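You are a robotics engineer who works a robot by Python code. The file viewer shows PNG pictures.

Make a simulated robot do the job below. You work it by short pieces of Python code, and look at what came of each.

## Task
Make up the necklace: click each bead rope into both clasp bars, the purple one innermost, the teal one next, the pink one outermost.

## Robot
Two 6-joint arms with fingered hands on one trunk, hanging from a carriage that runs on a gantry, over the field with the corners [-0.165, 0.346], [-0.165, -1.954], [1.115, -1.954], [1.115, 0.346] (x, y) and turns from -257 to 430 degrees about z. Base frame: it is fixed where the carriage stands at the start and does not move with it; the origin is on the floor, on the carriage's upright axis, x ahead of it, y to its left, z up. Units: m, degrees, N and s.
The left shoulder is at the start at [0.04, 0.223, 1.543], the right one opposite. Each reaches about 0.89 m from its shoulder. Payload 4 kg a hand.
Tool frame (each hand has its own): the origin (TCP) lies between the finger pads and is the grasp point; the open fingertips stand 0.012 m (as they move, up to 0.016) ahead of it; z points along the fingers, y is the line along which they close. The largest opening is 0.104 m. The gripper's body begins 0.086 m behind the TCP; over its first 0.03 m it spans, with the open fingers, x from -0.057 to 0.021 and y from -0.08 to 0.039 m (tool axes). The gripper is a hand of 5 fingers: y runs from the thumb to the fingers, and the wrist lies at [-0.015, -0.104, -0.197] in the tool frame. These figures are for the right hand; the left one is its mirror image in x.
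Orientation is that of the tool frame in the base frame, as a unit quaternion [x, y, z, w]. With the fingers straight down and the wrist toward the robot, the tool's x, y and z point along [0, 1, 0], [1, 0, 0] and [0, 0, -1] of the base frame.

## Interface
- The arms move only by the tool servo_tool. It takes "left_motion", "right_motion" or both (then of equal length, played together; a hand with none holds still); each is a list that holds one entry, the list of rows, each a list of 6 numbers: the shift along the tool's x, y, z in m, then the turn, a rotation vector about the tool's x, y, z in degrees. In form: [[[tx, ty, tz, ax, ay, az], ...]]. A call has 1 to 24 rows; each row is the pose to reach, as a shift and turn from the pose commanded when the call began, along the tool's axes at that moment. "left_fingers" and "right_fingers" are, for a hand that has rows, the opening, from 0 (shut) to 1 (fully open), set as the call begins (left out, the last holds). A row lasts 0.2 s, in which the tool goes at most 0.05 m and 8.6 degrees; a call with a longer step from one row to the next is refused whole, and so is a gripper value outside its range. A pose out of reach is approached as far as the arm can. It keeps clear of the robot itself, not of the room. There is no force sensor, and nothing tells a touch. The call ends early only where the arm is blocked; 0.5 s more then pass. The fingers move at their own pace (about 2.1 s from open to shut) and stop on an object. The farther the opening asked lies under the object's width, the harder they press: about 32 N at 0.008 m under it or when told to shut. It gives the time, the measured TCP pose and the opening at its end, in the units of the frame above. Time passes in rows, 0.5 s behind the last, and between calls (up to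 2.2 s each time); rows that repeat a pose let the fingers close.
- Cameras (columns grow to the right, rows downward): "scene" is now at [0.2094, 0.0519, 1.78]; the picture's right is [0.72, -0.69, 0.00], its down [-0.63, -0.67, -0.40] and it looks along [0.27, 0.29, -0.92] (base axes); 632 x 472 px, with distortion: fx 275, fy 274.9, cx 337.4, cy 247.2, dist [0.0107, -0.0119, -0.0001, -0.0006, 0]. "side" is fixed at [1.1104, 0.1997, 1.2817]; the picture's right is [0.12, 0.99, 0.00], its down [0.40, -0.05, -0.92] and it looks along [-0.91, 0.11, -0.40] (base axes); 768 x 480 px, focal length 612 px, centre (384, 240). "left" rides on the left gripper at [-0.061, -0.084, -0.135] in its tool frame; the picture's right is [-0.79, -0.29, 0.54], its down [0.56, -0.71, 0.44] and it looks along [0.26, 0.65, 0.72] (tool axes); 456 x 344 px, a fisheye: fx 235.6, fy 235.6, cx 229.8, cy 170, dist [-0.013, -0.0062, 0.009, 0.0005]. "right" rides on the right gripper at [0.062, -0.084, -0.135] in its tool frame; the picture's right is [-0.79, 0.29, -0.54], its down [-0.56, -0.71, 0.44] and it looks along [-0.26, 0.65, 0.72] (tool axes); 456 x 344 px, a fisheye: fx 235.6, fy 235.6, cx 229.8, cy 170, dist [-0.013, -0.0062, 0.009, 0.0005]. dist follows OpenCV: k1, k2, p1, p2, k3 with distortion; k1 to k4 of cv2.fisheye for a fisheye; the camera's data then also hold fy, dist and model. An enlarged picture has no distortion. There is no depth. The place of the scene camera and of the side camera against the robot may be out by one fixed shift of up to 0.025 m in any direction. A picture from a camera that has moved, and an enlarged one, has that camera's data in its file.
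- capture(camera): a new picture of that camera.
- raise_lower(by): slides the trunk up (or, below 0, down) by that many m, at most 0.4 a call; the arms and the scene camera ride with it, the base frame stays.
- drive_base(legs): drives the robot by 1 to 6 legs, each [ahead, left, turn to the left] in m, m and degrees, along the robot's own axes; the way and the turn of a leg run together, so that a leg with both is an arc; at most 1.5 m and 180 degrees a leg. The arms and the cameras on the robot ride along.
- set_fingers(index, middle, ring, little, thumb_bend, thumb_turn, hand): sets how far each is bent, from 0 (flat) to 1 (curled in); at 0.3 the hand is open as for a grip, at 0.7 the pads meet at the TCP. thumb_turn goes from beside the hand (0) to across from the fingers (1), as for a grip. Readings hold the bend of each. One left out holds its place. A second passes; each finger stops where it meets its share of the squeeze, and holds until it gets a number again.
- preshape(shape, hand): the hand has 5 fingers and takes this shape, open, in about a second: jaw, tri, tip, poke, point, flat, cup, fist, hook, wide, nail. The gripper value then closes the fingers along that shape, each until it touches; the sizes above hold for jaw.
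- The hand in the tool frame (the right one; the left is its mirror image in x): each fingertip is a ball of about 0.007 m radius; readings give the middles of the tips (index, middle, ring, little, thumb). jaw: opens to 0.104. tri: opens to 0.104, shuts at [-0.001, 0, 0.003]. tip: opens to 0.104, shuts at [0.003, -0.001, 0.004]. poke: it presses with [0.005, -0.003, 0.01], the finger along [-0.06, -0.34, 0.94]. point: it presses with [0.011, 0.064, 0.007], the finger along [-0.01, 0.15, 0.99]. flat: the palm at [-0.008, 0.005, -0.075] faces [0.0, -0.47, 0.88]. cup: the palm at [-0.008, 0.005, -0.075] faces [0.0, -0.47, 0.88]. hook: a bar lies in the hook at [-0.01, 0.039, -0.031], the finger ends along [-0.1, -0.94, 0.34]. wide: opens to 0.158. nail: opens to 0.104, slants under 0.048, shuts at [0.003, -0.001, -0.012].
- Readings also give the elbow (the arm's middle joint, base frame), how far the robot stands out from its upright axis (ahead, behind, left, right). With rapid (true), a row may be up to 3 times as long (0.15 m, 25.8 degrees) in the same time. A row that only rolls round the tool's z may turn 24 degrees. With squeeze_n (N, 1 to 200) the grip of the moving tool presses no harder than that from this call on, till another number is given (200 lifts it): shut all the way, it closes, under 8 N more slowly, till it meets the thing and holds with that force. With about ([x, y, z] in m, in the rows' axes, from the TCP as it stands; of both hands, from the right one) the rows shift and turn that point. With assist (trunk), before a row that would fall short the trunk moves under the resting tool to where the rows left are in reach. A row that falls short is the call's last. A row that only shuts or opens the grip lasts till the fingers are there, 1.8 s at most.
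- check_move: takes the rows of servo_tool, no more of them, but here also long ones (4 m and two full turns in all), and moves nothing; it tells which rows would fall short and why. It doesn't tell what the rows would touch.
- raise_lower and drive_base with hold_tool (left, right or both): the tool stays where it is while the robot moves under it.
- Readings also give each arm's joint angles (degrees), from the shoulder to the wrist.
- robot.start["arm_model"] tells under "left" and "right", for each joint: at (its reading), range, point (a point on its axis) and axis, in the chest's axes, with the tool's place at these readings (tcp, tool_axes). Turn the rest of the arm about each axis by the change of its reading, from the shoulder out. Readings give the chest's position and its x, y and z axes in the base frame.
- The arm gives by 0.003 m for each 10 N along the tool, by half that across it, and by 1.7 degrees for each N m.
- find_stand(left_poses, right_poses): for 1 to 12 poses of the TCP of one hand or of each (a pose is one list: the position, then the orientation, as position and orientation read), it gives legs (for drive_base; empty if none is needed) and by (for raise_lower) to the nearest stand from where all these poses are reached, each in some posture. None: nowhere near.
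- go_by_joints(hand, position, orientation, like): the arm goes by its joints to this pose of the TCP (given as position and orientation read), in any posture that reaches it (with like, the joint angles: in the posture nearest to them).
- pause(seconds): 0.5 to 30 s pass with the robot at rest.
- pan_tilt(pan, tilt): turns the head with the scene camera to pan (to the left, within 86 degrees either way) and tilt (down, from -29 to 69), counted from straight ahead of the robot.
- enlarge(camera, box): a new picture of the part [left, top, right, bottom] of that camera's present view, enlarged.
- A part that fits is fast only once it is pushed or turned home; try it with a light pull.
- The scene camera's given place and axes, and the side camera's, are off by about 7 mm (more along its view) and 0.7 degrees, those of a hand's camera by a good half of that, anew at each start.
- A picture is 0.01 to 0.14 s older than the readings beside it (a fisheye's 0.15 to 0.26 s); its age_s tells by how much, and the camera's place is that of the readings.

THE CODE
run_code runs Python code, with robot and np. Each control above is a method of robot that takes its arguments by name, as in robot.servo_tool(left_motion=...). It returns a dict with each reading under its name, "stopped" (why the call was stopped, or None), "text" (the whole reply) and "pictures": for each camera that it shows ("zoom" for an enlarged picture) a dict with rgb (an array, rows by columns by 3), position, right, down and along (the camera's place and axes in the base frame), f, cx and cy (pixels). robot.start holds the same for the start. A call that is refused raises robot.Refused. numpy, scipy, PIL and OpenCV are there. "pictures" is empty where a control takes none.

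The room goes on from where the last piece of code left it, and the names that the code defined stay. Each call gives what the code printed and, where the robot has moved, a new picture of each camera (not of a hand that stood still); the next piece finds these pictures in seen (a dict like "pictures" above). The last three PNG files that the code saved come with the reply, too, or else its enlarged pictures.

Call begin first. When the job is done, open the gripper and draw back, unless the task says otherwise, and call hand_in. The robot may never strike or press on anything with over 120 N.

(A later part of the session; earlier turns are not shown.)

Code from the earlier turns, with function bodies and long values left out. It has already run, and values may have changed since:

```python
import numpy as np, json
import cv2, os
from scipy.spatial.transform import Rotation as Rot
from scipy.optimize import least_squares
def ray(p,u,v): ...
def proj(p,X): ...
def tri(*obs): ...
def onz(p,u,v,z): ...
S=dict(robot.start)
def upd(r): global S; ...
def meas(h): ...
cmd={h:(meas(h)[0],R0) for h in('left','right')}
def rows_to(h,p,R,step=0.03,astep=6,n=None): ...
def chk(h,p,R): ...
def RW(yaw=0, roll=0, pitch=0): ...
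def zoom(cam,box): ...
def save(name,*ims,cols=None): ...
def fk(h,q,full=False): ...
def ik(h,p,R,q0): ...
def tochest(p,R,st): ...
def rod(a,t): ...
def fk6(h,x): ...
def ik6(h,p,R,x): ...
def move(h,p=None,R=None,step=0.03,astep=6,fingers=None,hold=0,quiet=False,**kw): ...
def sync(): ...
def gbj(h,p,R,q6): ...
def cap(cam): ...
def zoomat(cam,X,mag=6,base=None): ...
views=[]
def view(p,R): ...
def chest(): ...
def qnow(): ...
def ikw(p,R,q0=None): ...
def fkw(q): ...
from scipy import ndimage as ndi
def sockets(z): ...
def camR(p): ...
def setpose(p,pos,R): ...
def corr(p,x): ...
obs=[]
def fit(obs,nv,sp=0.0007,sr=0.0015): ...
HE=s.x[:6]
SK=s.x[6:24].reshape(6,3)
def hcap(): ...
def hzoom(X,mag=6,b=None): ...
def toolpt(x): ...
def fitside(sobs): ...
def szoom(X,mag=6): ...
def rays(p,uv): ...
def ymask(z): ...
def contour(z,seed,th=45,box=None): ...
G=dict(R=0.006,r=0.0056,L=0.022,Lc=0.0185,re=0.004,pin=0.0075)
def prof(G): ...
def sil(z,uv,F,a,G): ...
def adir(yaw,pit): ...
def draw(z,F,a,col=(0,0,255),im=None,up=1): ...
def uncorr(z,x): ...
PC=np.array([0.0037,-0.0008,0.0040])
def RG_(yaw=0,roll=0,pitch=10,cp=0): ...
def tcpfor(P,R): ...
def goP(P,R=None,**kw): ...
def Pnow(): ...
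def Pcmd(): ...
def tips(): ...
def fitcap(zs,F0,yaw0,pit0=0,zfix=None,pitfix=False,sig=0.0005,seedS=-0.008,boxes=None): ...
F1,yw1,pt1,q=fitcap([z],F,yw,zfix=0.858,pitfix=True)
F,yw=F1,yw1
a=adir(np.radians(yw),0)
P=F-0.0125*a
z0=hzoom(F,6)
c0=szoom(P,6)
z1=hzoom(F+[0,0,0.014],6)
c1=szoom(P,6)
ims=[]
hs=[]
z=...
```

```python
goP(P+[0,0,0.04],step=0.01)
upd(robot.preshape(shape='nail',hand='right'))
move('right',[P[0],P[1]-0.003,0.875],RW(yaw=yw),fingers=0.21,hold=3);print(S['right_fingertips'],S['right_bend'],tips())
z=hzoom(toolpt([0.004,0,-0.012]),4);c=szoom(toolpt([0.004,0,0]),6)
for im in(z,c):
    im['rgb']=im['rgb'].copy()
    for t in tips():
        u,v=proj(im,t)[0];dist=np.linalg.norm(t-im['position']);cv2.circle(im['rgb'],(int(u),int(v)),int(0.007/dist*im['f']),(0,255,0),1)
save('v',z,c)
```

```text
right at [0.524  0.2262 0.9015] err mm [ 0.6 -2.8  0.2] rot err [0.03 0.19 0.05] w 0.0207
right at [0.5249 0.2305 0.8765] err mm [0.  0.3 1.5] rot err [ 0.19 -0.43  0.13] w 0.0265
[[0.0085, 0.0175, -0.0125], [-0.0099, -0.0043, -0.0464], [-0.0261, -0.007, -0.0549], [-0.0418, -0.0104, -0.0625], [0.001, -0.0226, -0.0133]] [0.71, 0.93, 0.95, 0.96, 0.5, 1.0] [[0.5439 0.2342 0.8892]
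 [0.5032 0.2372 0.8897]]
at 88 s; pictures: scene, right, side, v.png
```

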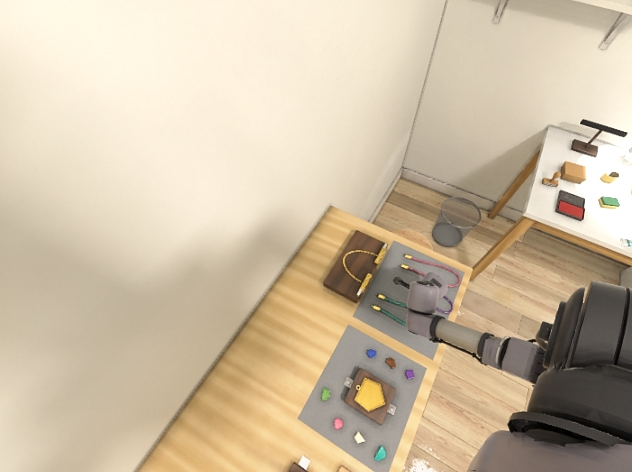

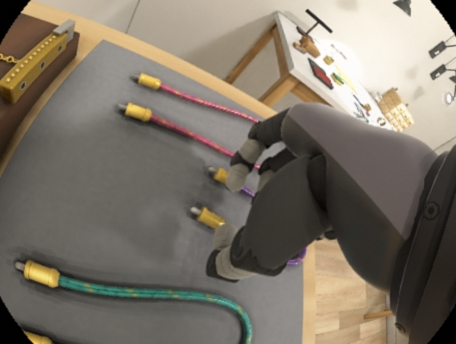

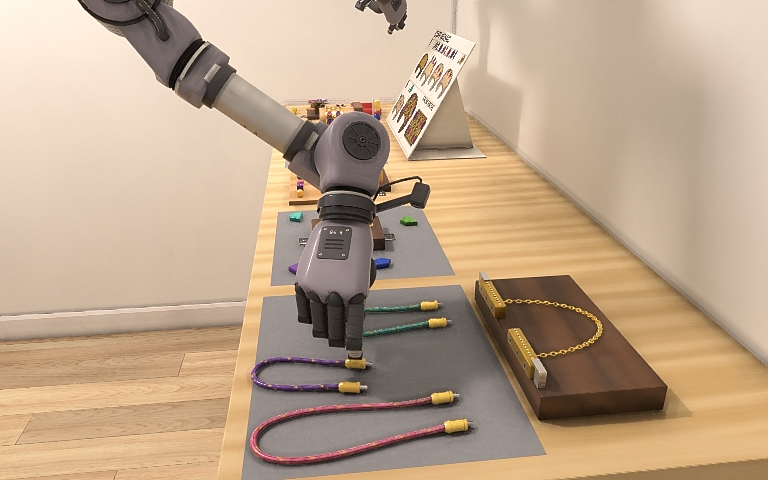

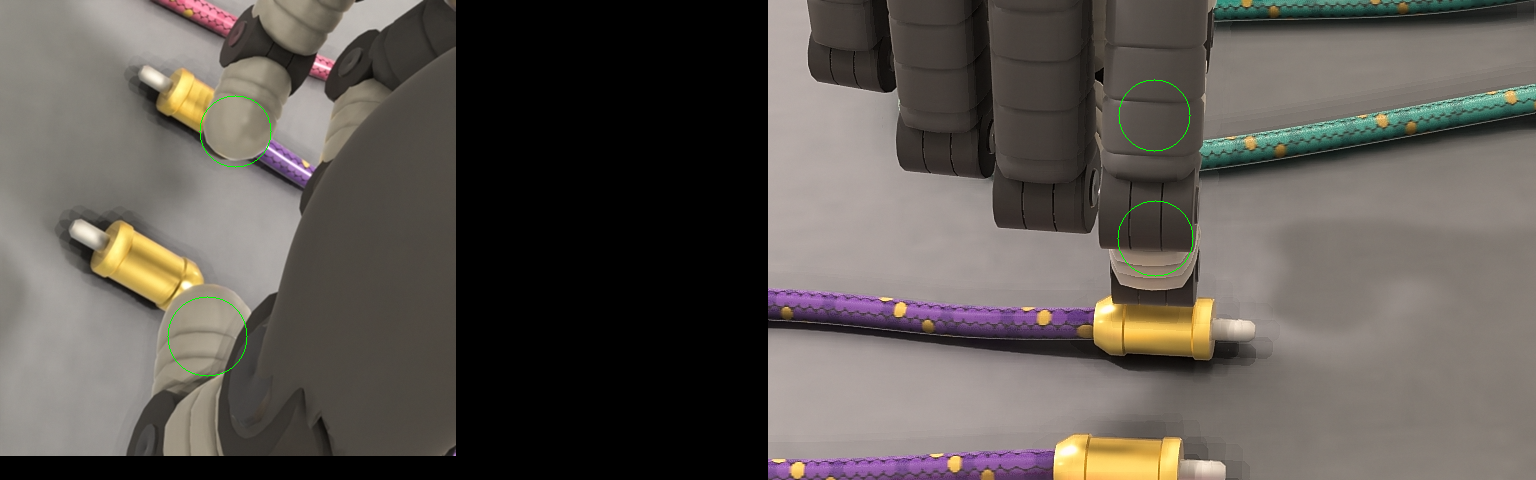

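```python
PCtip=PC.copy();PC=np.array([0.004,-0.001,-0.0105])
z=hzoom(F,6);F1,yw1,pt1,q=fitcap([z],F,yw,zfix=0.8575,pitfix=True);print(F1,yw1,q)
P=F-0.012*a;P[2]=0.857
goP(P+[0,0,0.02],RW(yaw=yw-5),fingers=0.17,hold=2);print(S['right_fingertips'])
ims=[]
for h in(0.006,0.002,0.0):
    goP(P+[0,0,h],step=0.006,hold=1);z=hzoom(F,6);print(z['position']);ims.append(z)
c=szoom(P,6)
save('v',*ims,c,cols=2)
```

```text
[0.5281 0.2437 0.8575] -12.627339073373793 0.740506329113924
right at [0.5244 0.2276 0.8668] err mm [-0.2 -2.   0.3] rot err [ 0.13 -0.19 -0.12] w 0.0159
[[0.0063, 0.0136, -0.0117], [-0.0099, -0.0043, -0.0464], [-0.0261, -0.007, -0.0549], [-0.0418, -0.0104, -0.0625], [0.0003, -0.0168, -0.0135]]
right at [0.525  0.2284 0.852 ] err mm [ 0.4 -1.2 -0.5] rot err [ 0.13 -0.19  0.04] w 0.0173
[0.4638 0.3162 0.991 ]
right at [0.5236 0.2283 0.8485] err mm [-1.  -1.3  0. ] rot err [ 0.13 -0.19  0.04] w 0.0173
[0.4642 0.3161 0.9876]
right at [0.5243 0.231  0.8462] err mm [-0.3  1.4 -0.3] rot err [ 0.13 -0.19  0.04] w 0.0173
[0.4633 0.3182 0.9845]
at 91 s; pictures: scene, right, side, v.png
```

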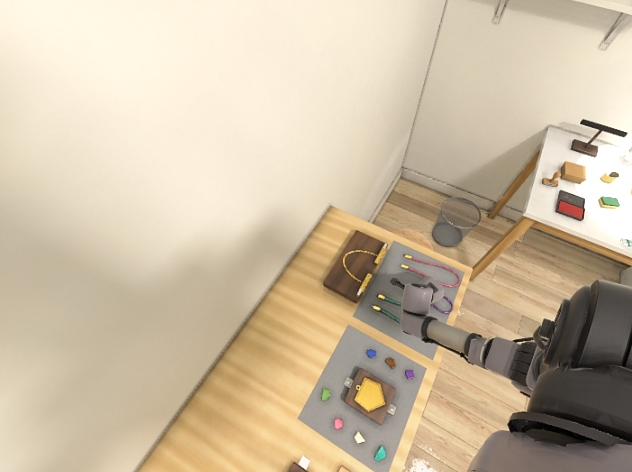

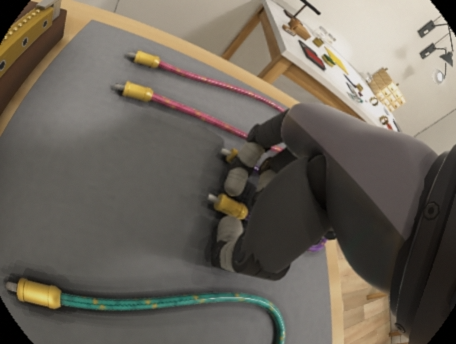

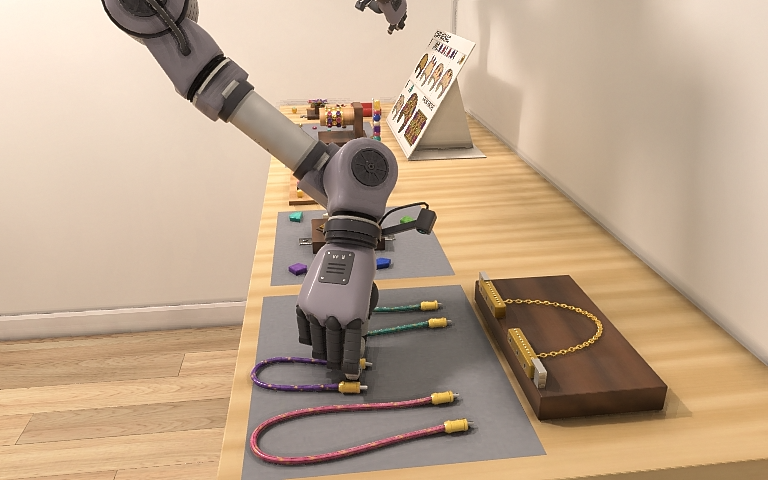

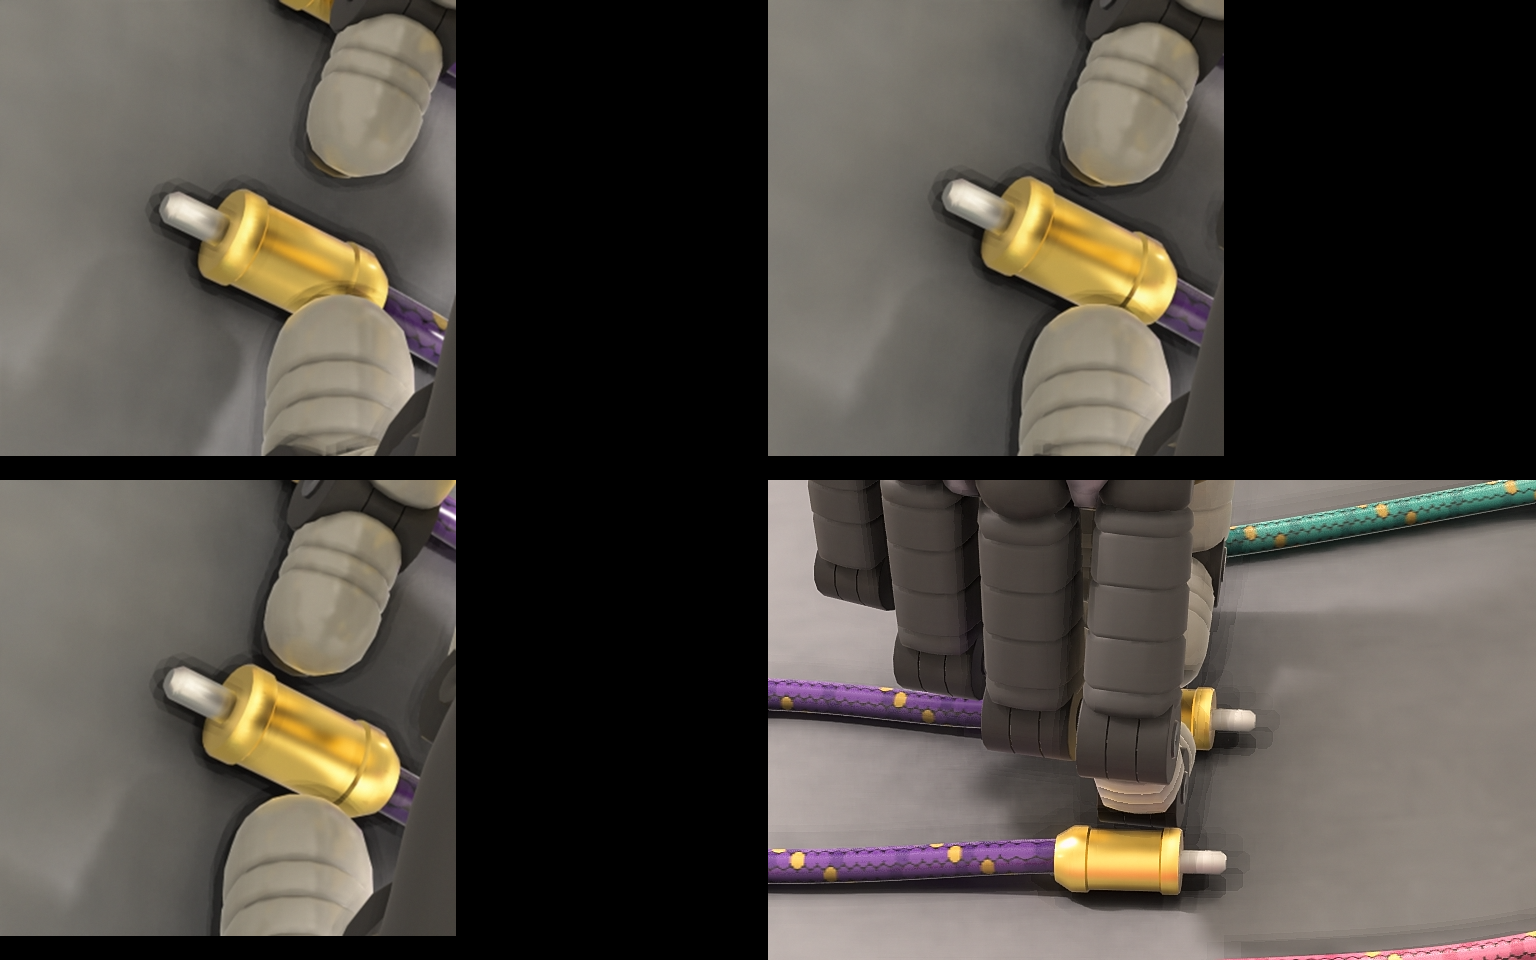

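```python
goP(P+[0,0,-0.001],step=0.006,hold=1)
z0=hzoom(F,6)
move('right',fingers=0,hold=5,squeeze_n=5);print(S['right_fingertips'],S['right_bend'])
z1=hzoom(F,6)
goP(P+[0,0,0.015],step=0.006,hold=1);print(S['right_fingertips'],S['right_bend'])
z2=hzoom(F+[0,0,0.016],6);c=szoom(P,6)
save('v',z0,z1,z2,c,cols=2)
```

```text
right at [0.5262 0.2287 0.8449] err mm [ 1.6 -0.9 -0.6] rot err [-0.03 -0.16 -0.12] w 0.0173
right at [0.5262 0.2292 0.8451] err mm [ 1.6 -0.4 -0.4] rot err [ 0.13 -0.19  0.04] w 0.0066
[[0.0068, 0.0091, -0.0112], [-0.0092, -0.0027, -0.057], [-0.0275, -0.0066, -0.063], [-0.0424, -0.0079, -0.0691], [-0.0002, -0.0119, -0.0124]] [0.75, 0.99, 1.0, 1.0, 0.5, 1.0]
right at [0.524  0.2285 0.862 ] err mm [-0.6 -1.1  0.5] rot err [ 0.13 -0.19 -0.12] w 0.0065
[[0.0071, 0.0084, -0.0126], [-0.0092, -0.0027, -0.057], [-0.0267, -0.0055, -0.0645], [-0.043, -0.0079, -0.069], [-0.0002, -0.0119, -0.0124]] [0.75, 0.99, 1.0, 1.0, 0.5, 1.0]
at 95 s; pictures: scene, right, side, v.png
```

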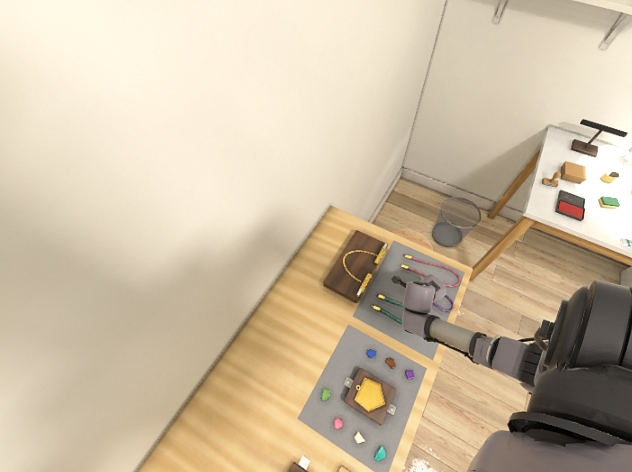

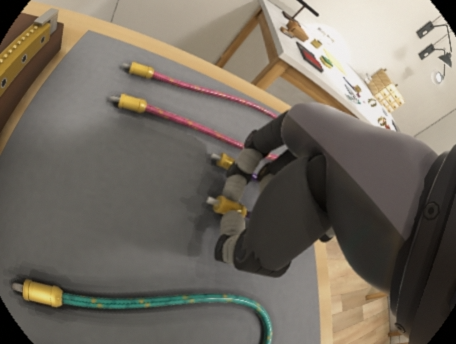

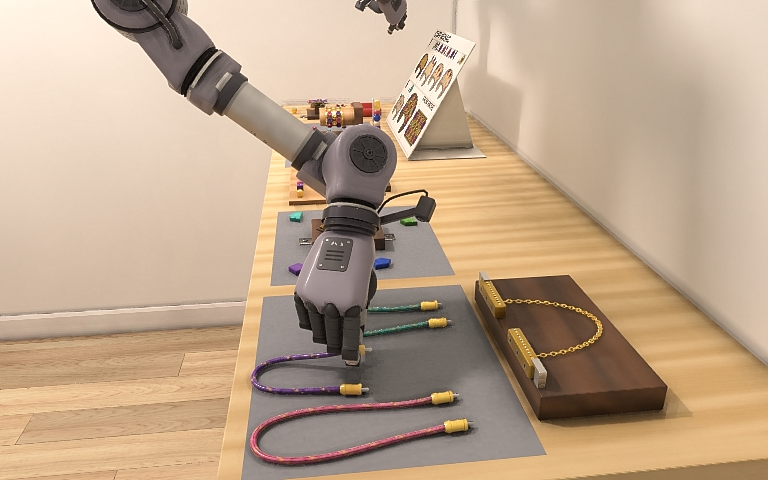

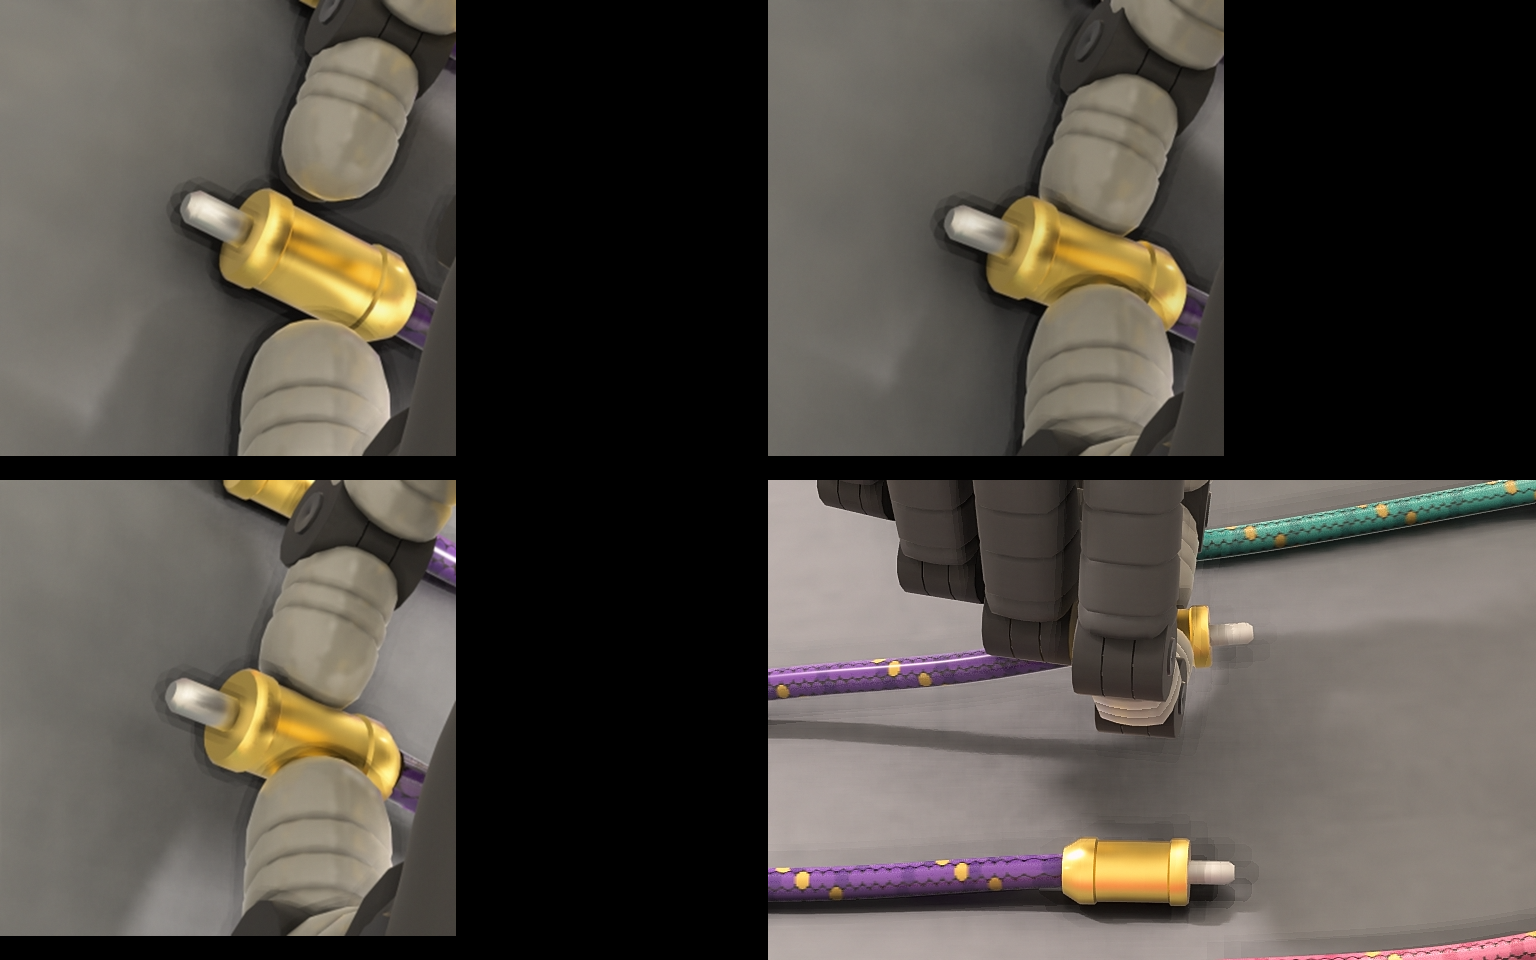

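```python
Fh,ywh,pth,q=fitcap([z2,c],F+[0,0,0.016],-18,seedS=-0.002);print(Fh,ywh,pth,q)
print(tri((z2,172,213),(c,485,153)))
goP([0.505,0.29,0.880],RW(yaw=-8),step=0.012,hold=1,squeeze_n=8)
print(S['right_fingertips'])
z=hzoom(Pnow()+[0,0.008,0],6);c=szoom(Pnow()+[0,0.008,0],6)
save('v',z,c)
```

```text
[0.5258 0.2452 0.8747] -3.470559770094426 6.81632532507403 0.5787401574803149
(array([0.5267, 0.2534, 0.875 ]), array([0.0002, 0.0002]))
right at [0.5058 0.2854 0.8697] err mm [ 0.4 -0.5  0.2] rot err [-0.08  0.09 -0.03] w 0.0059
[[0.0071, 0.0084, -0.0126], [-0.0099, -0.003, -0.058], [-0.0273, -0.004, -0.0643], [-0.0425, -0.0071, -0.0699], [0.0003, -0.0115, -0.013]]
at 97 s; pictures: scene, right, side, v.png
```

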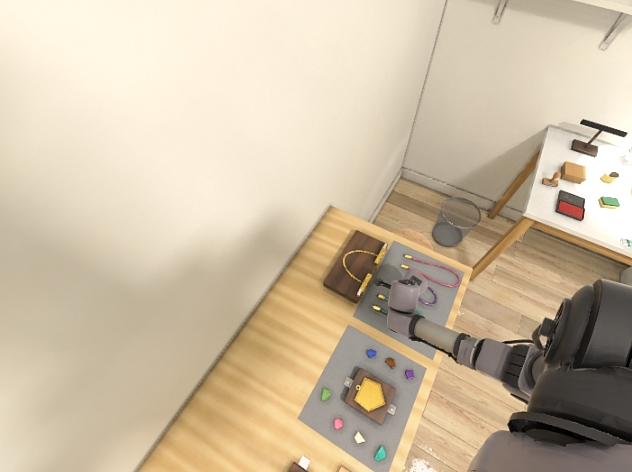

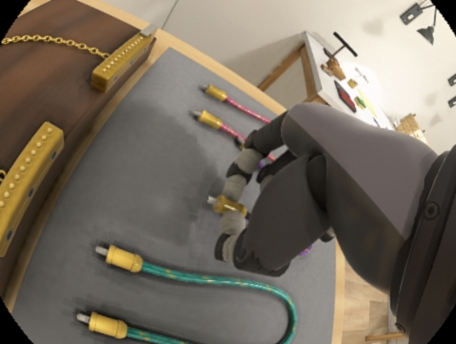

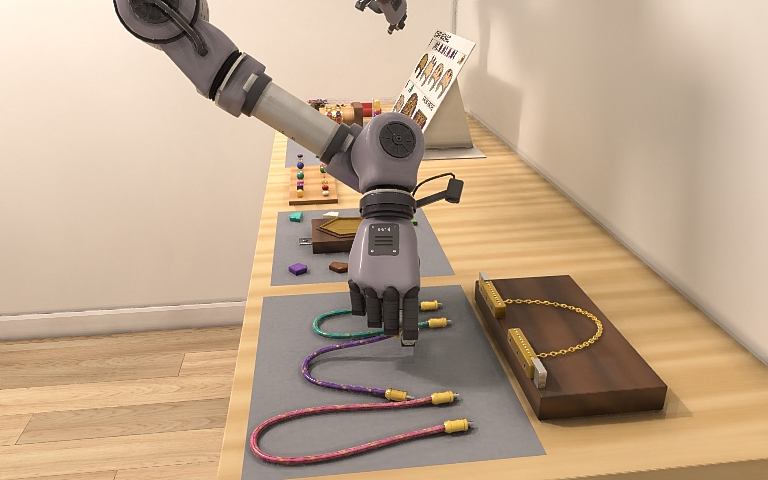

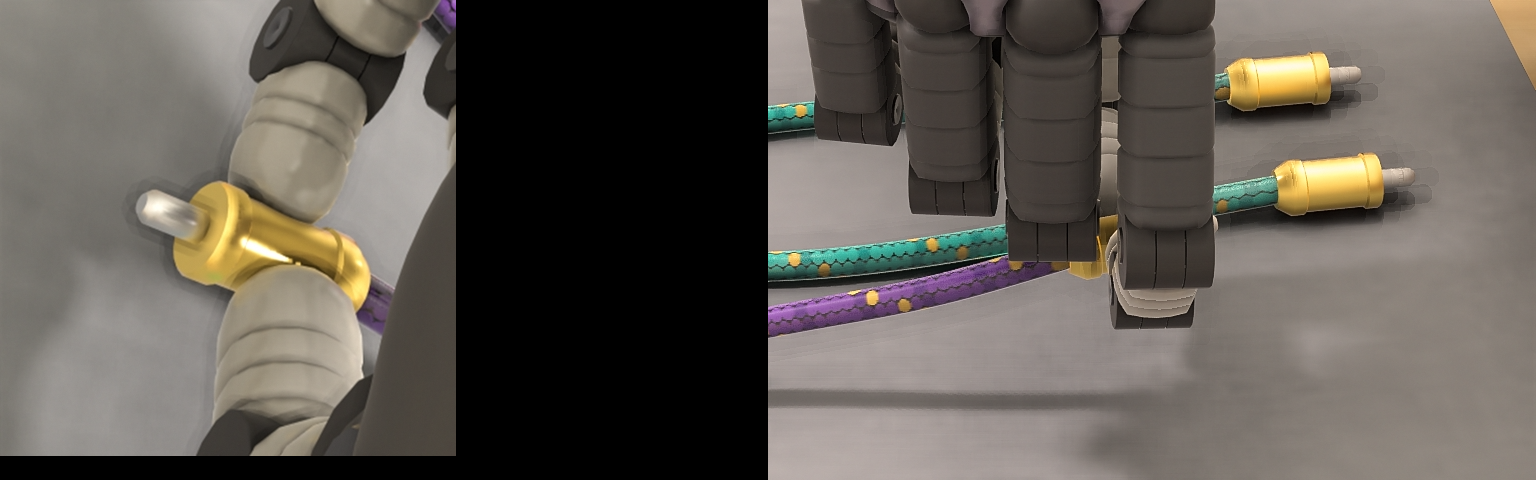

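```python
s,sg=fit(obs,len(views));NV=s.x[24:].reshape(-1,6)
def vcam(vi,z):
    c=corr(z,HE);t=z['tool'][0];dR=Rot.from_rotvec(NV[vi,3:])
    return setpose(c,t+NV[vi,:3]+dR.apply(c['position']-t),dR*camR(c))
VC=[[vcam(vi,z) for z in v] for vi,v in enumerate(views)]
def ortho(z,c,zt,half=(0.05,0.02),res=0.000125):
    xs=np.arange(-half[0],half[0],res)+c[0];ys=c[1]-np.arange(-half[1],half[1],res)
    X,Y=np.meshgrid(xs,ys);uv=proj(z,np.c_[X.ravel(),Y.ravel(),np.full(X.size,zt)]).astype(np.float32)
    return cv2.remap(z['rgb'],uv[:,0].reshape(X.shape),uv[:,1].reshape(X.shape),cv2.INTER_CUBIC)
pts=[]
for ob in[[(VC[0][0],193,279),(VC[1][0],214,250),(VC[2][0],236,256),(VC[7][0],197,221)],[(VC[0][0],343,238),(VC[1][0],363,160),(VC[2][0],369,212),(VC[7][0],343,176)],
          [(VC[0][1],169,277),(VC[1][1],164,292),(VC[2][1],168,286),(VC[7][1],151,258)],[(VC[0][1],275,247),(VC[1][1],294,213),(VC[2][1],327,233),(VC[7][1],332,203)]]:
    X,e=tri(*ob);print(X,e*1e3);pts.append(X)
zt=np.mean([p[2] for p in pts])
save('v',*[ortho(VC[i][k],SK[1+3*k]+[0,0.006,0],zt,res=0.00016) for i in(0,1,2,7) for k in(0,1)],cols=2)
```

```text
[0.4295 0.411  0.897 ] [0.1845 0.0999 0.277  0.3993]
[0.4851 0.4106 0.8971] [0.1599 0.2407 0.2147 0.1843]
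[0.5433 0.4102 0.8975] [0.1265 0.2267 0.1055 0.1955]
[0.5985 0.4103 0.8973] [0.2568 0.1811 0.2493 0.2863]
at 97 s; pictures: v.png
```

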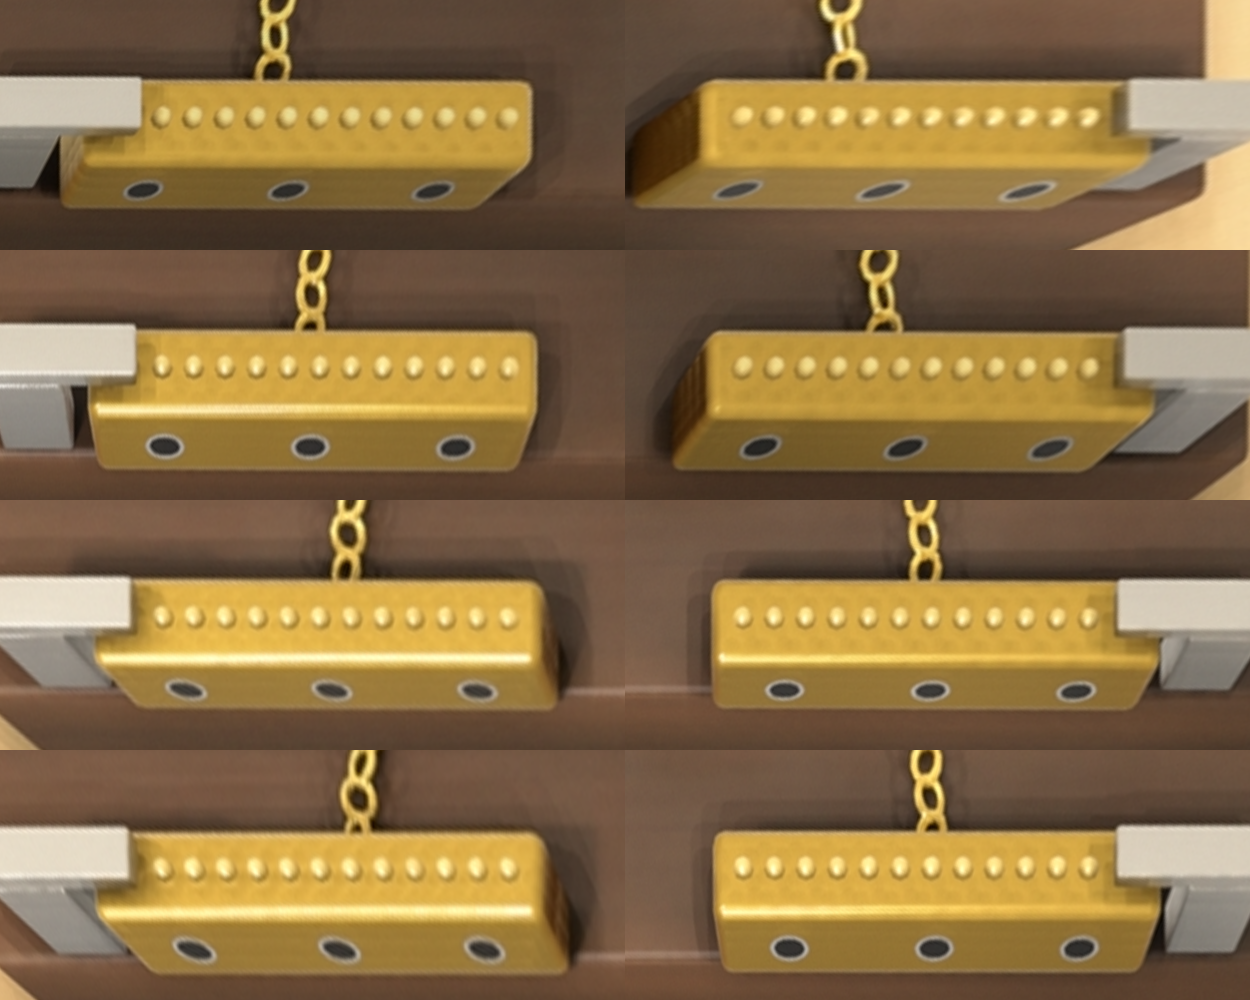

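```python
BEADS=np.r_[np.linspace([0.4295,0.4109,0.8972],[0.4851,0.4107,0.8972],12),np.linspace([0.5432,0.4103,0.8972],[0.5985,0.4101,0.8972],12)]
def RH(yaw=0,roll=0,cp=0,gy=-15,gp=0):
    # cap yaw, roll about the cap axis, cap pitch; gy, gp: hand yaw and pitch against the cap
    return Rot.from_euler('z',yaw,degrees=True)*Rot.from_euler('x',cp,degrees=True)*Rot.from_euler('y',-roll,degrees=True)*Rot.from_euler('x',gp,degrees=True)*RW(yaw=gy)
goP([0.478,0.350,0.889],RH(-10,-12,gp=-5),step=0.012,hold=1)
print(S['right_fingertips'])
z=hzoom(Pnow()+[0,0.006,0],6);c=szoom(Pnow()+[0,0.008,0],6)
save('v',cv2.resize(z['rgb'],None,fx=2,fy=2,interpolation=cv2.INTER_CUBIC),c)
```

```text
right at [0.4759 0.3456 0.8808] err mm [0.9 0.2 1.7] rot err [0.18 0.07 0.2 ] w 0.006
[[0.0071, 0.0084, -0.0126], [-0.0099, -0.003, -0.058], [-0.0273, -0.004, -0.0643], [-0.0425, -0.0071, -0.0699], [0.0003, -0.0115, -0.013]]
at 99 s; pictures: scene, right, side, v.png
```

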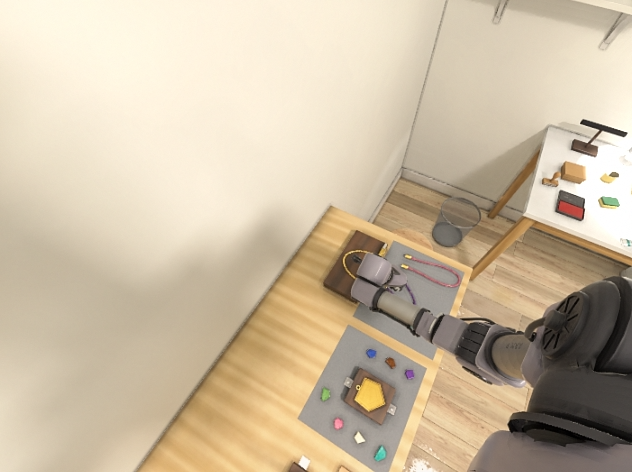

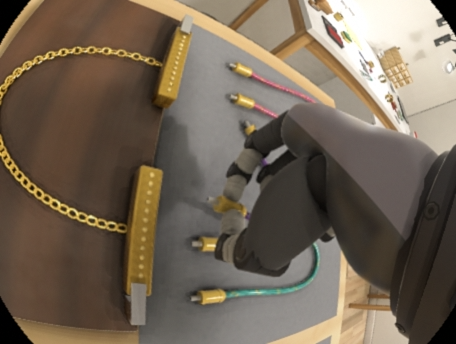

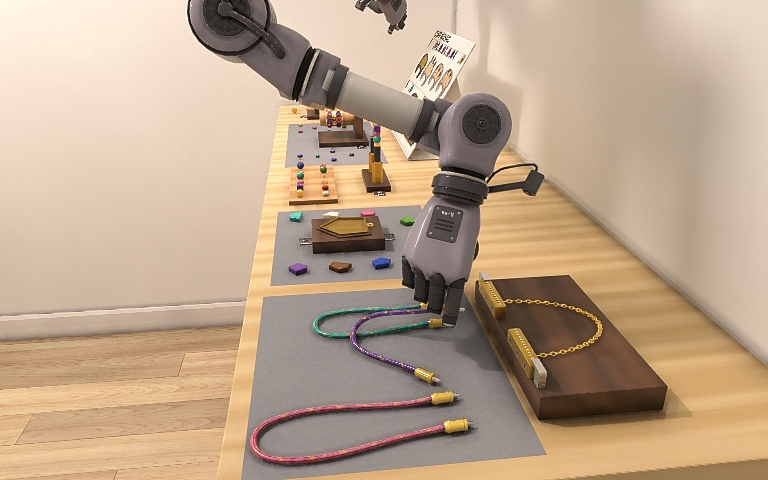

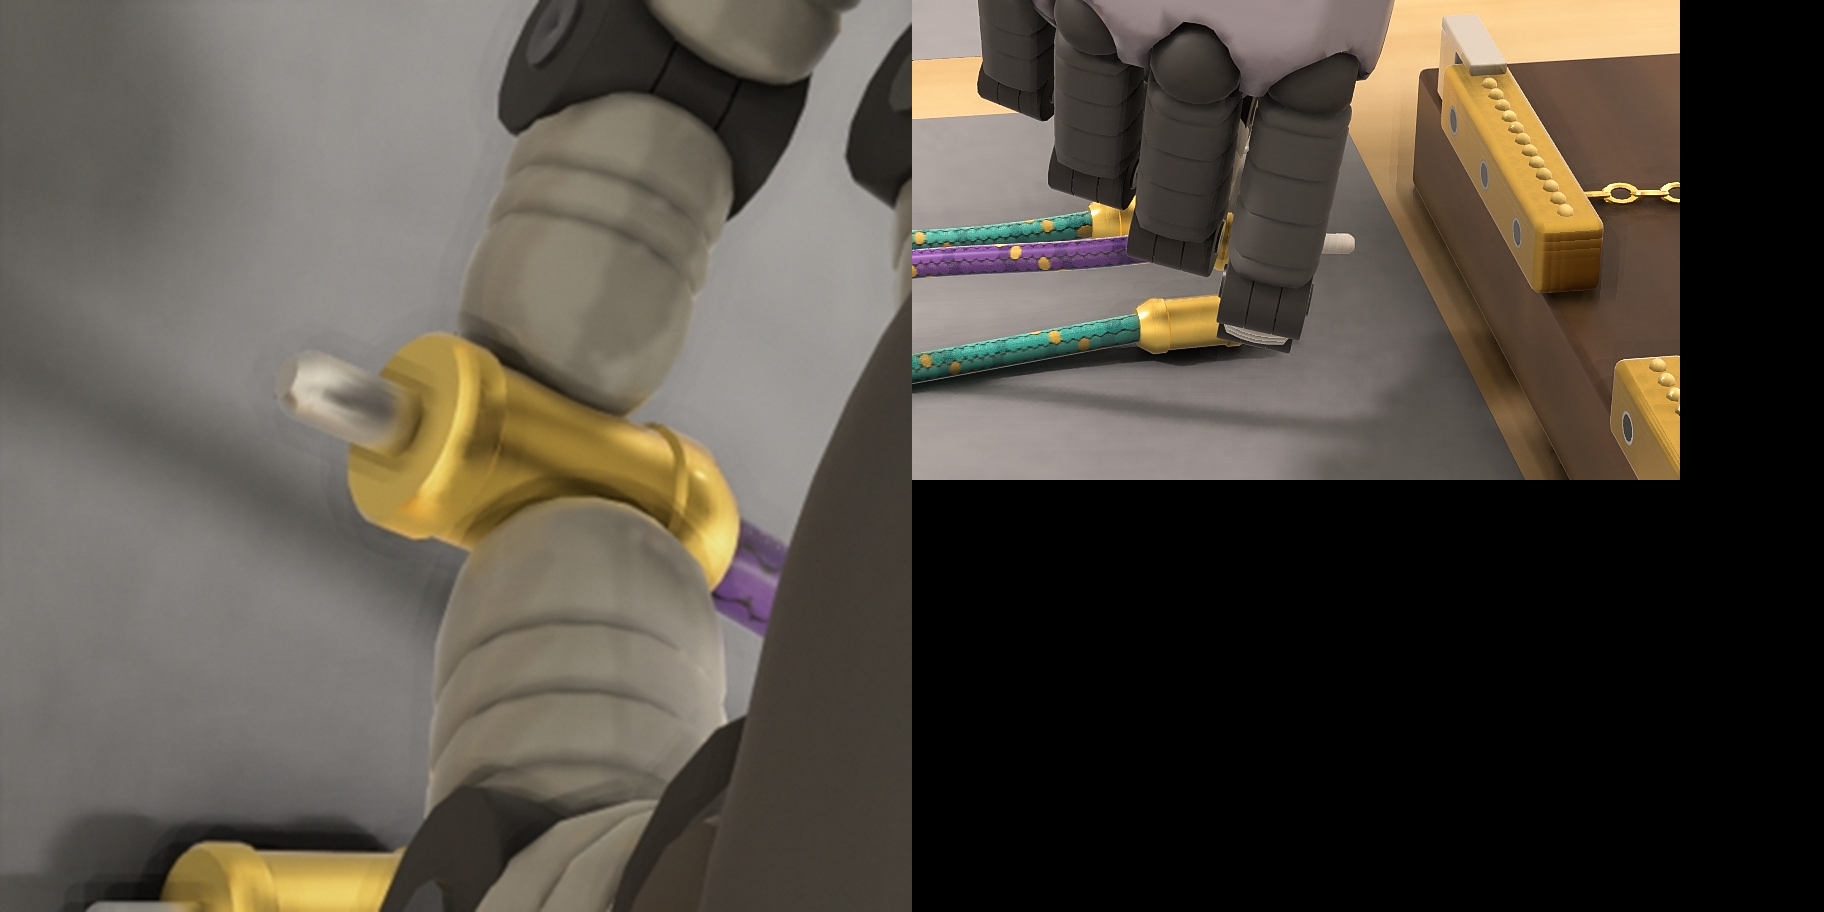

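```python
def findbeads(z,ids,search=0.004):
    res=0.0001;c=BEADS[ids].mean(0);half=(0.036,0.008)
    o=ortho(z,c,c[2],half,res).astype(np.float32);g=o[...,2]*0.6+o[...,1]*0.4
    d=cv2.GaussianBlur(g,(0,0),7)-cv2.GaussianBlur(g,(0,0),16)
    px=np.c_[(BEADS[ids,0]-c[0]+half[0])/res,(c[1]-BEADS[ids,1]+half[1])/res]
    best=None;n=int(search/res)
    for dx in range(-22,23,2):
        for dy in range(-n,n+1,2):
            sc=0
            for off,w in((0,1),(25,-.5),(-25,-.5)):
                sc=sc+w*np.clip(ndi.map_coordinates(d,[px[:,1]+dy,px[:,0]+dx+off],order=1),-15,15)
            sc=np.sum(sc)
            if best is None or sc>best[0]: best=(sc,dx,dy)
    out=[]
    for i,p in zip(ids,px+best[1:]):
        x,y=p.round().astype(int);w=d[y-12:y+13,x-12:x+13]
        if w.shape!=(25,25) or w.max()<2 or o[y,x].max()==0: continue
        w=np.clip(w-w.max()*0.4,0,None);yy,xx=ndi.center_of_mass(w)
        X=np.array([c[0]-half[0]+(x-12+xx)*res,c[1]+half[1]-(y-12+yy)*res,c[2]])
        out.append((i,proj(z,X)[0]))
    return out
def beadfix(zl):
    ob=[(z,i,uv) for z,ids in zl for i,uv in findbeads(z,ids)]
    def ap(z,x): return setpose(z,z['position']+x[:3],Rot.from_rotvec(x[3:])*camR(z))
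    def f(x):
        r=[]
        for z,i,uv in ob: r+=list((proj(ap(z,x),BEADS[i])[0]-uv)/z['f']*np.linalg.norm(BEADS[i]-z['position'])/0.00025)
        return np.r_[r,x[:3]/0.0012,x[3:]/0.002]
    s=least_squares(f,np.zeros(6),x_scale=1e-3,loss='soft_l1')
    print('beads',len(ob),'shift',(s.x[:3]*1e3).round(2),np.degrees(s.x[3:]).round(2),'rms mm',(np.sqrt(np.mean(s.fun[:-6]**2))*.25).round(2))
    return (lambda z: ap(z,s.x)),ob
LI,RI=list(range(12)),list(range(12,24))
def look():
    b=hcap()
    zl=hzoom(BEADS[LI].mean(0),3,b);zr=hzoom(BEADS[RI].mean(0),4,b)
    z=hzoom(toolpt(PC+[0.006,0,0]),6,b)
    fx,ob=beadfix([(zl,LI),(zr,RI)])
    return fx(z),fx(zl),fx(zr),ob
z,zl,zr,ob=look()
def mark(z,X,col=(0,255,0),im=None,r=2,up=1):
    im=(cv2.resize(z['rgb'],None,fx=up,fy=up,interpolation=cv2.INTER_CUBIC)) if im is None else im
    for u,v in (proj(z,X)+.5)*up-.5: cv2.circle(im,(int(round(u*16)),int(round(v*16))),r*16,col,1,cv2.LINE_AA,4)
    return im
T,e=tri((z,144.75,193.25),(c,443,243.5));print('tip',T,e*1e3)
def capcont(z,seed):
    cc=contour(z,seed);im=cv2.GaussianBlur(z['rgb'].astype(np.float32),(0,0),1)
    return cc
def fitheld(z,T,yaw0,pit0,extra=[]):
    a0=adir(*np.radians([yaw0,pit0]));cc=contour(z,proj(z,T-0.009*a0+[0,0,0.003])[0])
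    def f(x):
        a=adir(*x[:2]);return sil(z,cc,T+x[2:]-G['pin']*a,a,G)*1e4
    x=np.r_[np.radians([yaw0,pit0]),0,0,0]
    for sc in(10,4,2,1.5,1.5):
        w=1/(1+(f(x)/sc)**2)
        x=least_squares(lambda x:np.r_[f(x)*w,x[2:]/0.00005],x,x_scale=[.05,.05,1e-3,1e-3,1e-3]).x
    print('yaw,pitch',np.degrees(x[:2]).round(1),'dT',(x[2:]*1e3).round(2),'inl',np.mean(np.abs(f(x))<3).round(2))
    return T+x[2:],adir(*x[:2])
T,a=fitheld(z,T,-10,5)
save('v',draw(z,T-G['pin']*a,a),draw(c,T-G['pin']*a,a),mark(zl,BEADS[LI]),mark(zr,BEADS[RI]),cols=2)
p,R=cmd['right'];print('tip in tool',R.inv().apply(T-p),'axis',R.inv().apply(a))
```

```text
beads 24 shift [-1.44  1.12 -0.74] [0.02 0.05 0.01] rms mm 0.06
tip [0.4811 0.3693 0.8907] [0.2718 0.2718]
yaw,pitch [-14.3   1. ] dT [-0.02 -0.   -0.  ] inl 0.32
tip in tool [ 0.0225 -0.0067 -0.0138] axis [ 0.9747 -0.1894 -0.1186]
at 99 s; pictures: v.png
```

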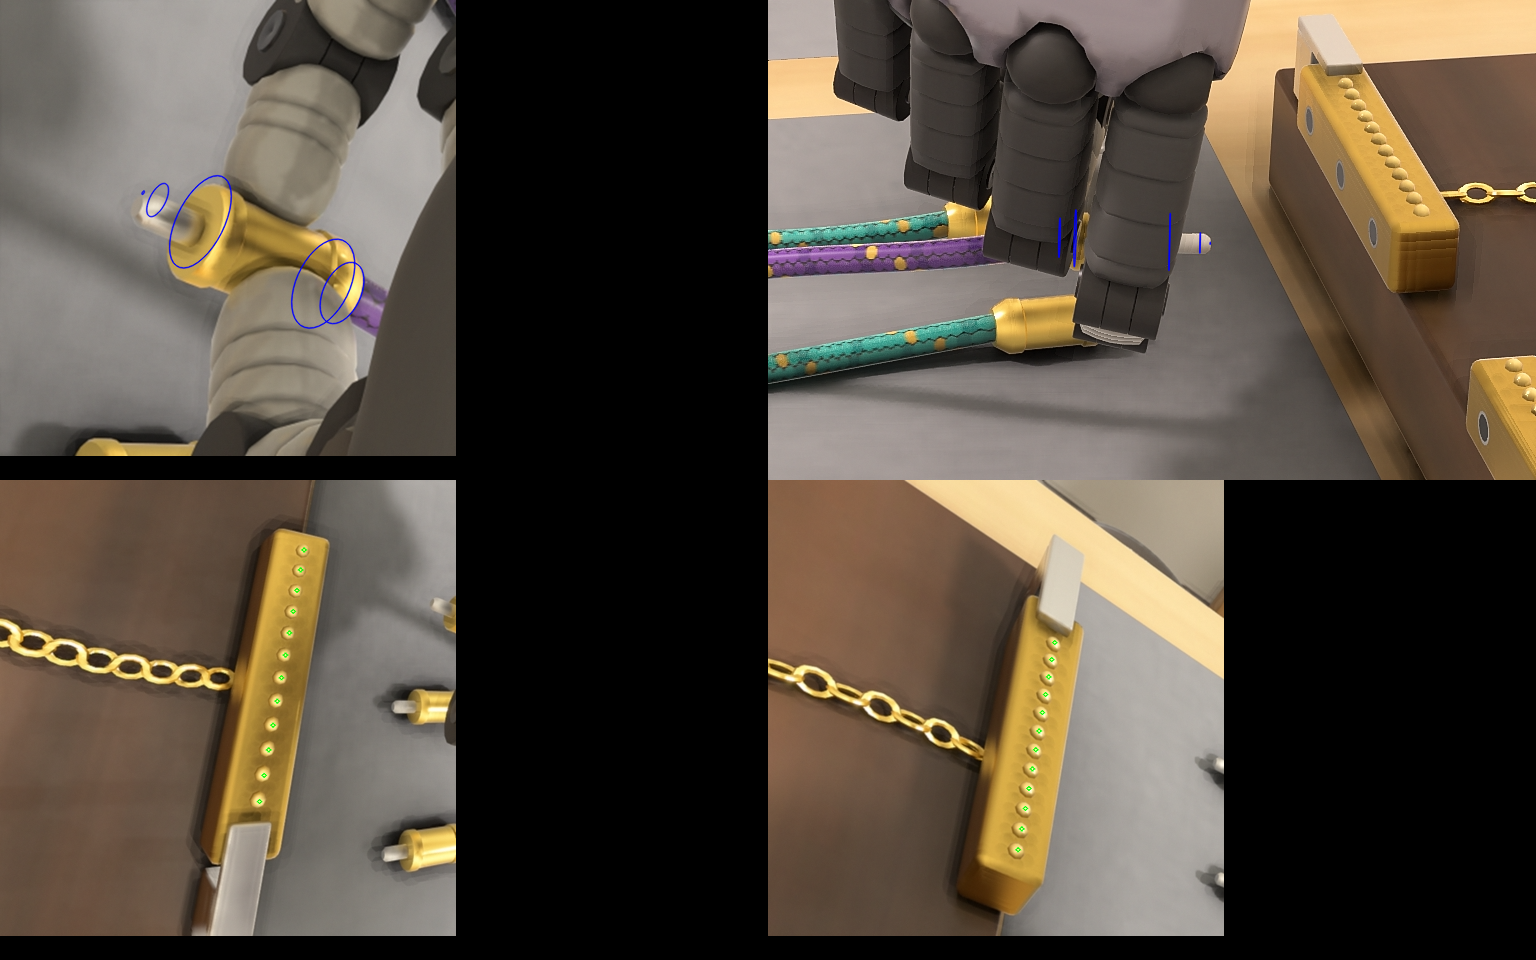

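```python
CB=[186,172,262,229]
def capzoom():
    z=dict(zoom('right',CB));z['cmd']=cmd['right'];return corr(z,HE)
def look():
    b=hcap()
    zl=hzoom(BEADS[LI].mean(0),3,b);zr=hzoom(BEADS[RI].mean(0),4,b)
    z=capzoom()
    fx,ob=beadfix([(zl,LI),(zr,RI)])
    return fx(z),fx(zl),fx(zr),ob
z,zl,zr,ob=look()
cc=contour(z,(215,250))
im=cv2.resize(z['rgb'],None,fx=2,fy=2,interpolation=cv2.INTER_CUBIC)
for u,v in (cc+.5)*2-.5: cv2.circle(im,(int(u),int(v)),1,(0,0,255),-1)
save('v',im)
```

```text
beads 24 shift [-1.44  1.12 -0.74] [0.02 0.06 0.01] rms mm 0.06
at 99 s; pictures: v.png
```

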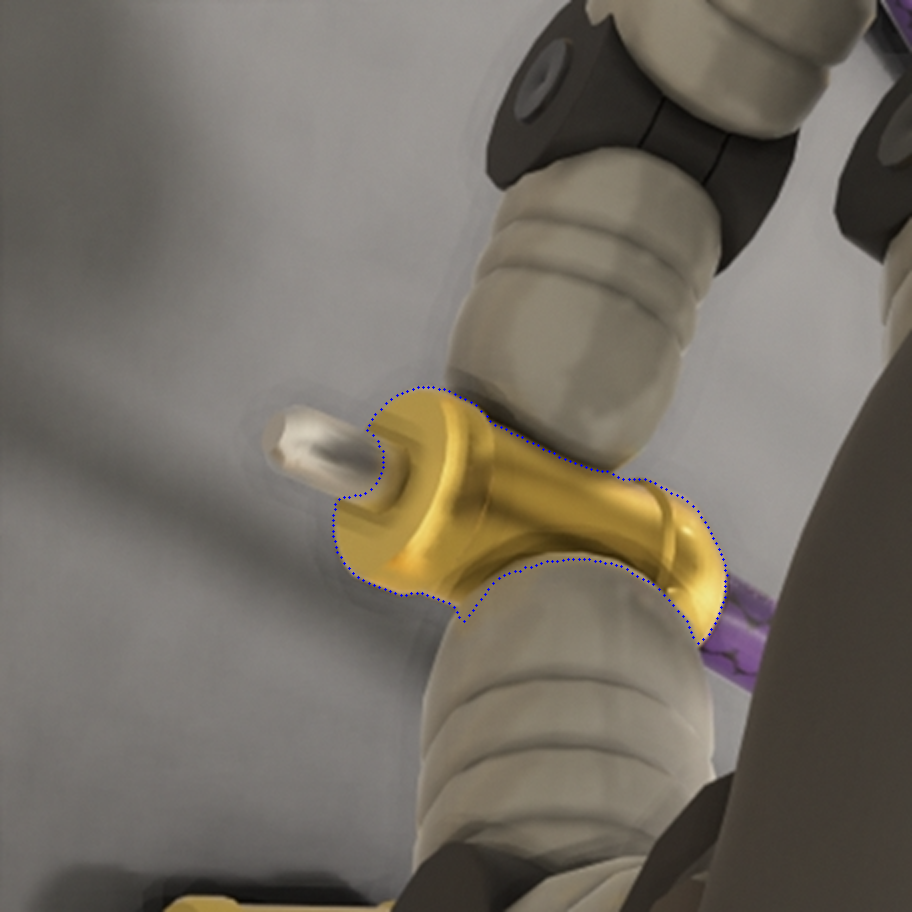

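```python
T,e=tri((z,274/2-.25,441/2-.25),(c,443,243.5));print('tip',T,e*1e3)
T,a=fitheld(z,T,-10,5)
p,R=cmd['right'];print('tip in tool',R.inv().apply(T-p),'axis',R.inv().apply(a))
Rc=camR(z);print('tip in cam',Rc.inv().apply(T-z['position']),Rc.inv().apply(a))
# single view fit for comparison
def fit1(z,T0,a0,tip=None,PCc=None):
    cc=contour(z,proj(z,T0-0.009*a0+[0,0,0.003])[0])
    def f(x):
        a=adir(*x[:2]);return sil(z,cc,T0+x[2:]-G['pin']*a,a,G)*1e4
    def g(x):
        r=list(x[2:]/0.003)
        if tip is not None: r+=list((proj(z,T0+x[2:])[0]-tip)/0.5)
        return r
    x=np.r_[np.arctan2(-a0[0],a0[1]),np.arcsin(a0[2]),0,0,0]
    for sc in(10,4,2,1.5,1.5):
        w=1/(1+(f(x)/sc)**2)
        x=least_squares(lambda x:np.r_[f(x)*w,g(x)],x,x_scale=[.05,.05,1e-3,1e-3,1e-3]).x
    print('yaw,pitch',np.degrees(x[:2]).round(1),'dT',(x[2:]*1e3).round(2),'inl',np.mean(np.abs(f(x))<3).round(2))
    return T0+x[2:],adir(*x[:2])
fit1(z,T,a);fit1(z,T,a,tip=[136.75,220.25])
save('v',draw(z,T-G['pin']*a,a,up=2),draw(c,T-G['pin']*a,a))
```

```text
tip [0.4792 0.3697 0.8897] [0.3942 0.3942]
yaw,pitch [-10.   -0.9] dT [ 0.05 -0.03  0.02] inl 0.61
tip in tool [ 0.0222 -0.0082 -0.0125] axis [ 0.9644 -0.2543 -0.072 ]
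tip in cam [-0.0143  0.0192  0.1514] [-0.7993 -0.3851 -0.4613]
yaw,pitch [-10.2   0.9] dT [-0.16  0.53  1.52] inl 0.66
yaw,pitch [-9.5  1. ] dT [-0.3   0.29  1.15] inl 0.63
at 99 s; pictures: v.png
```

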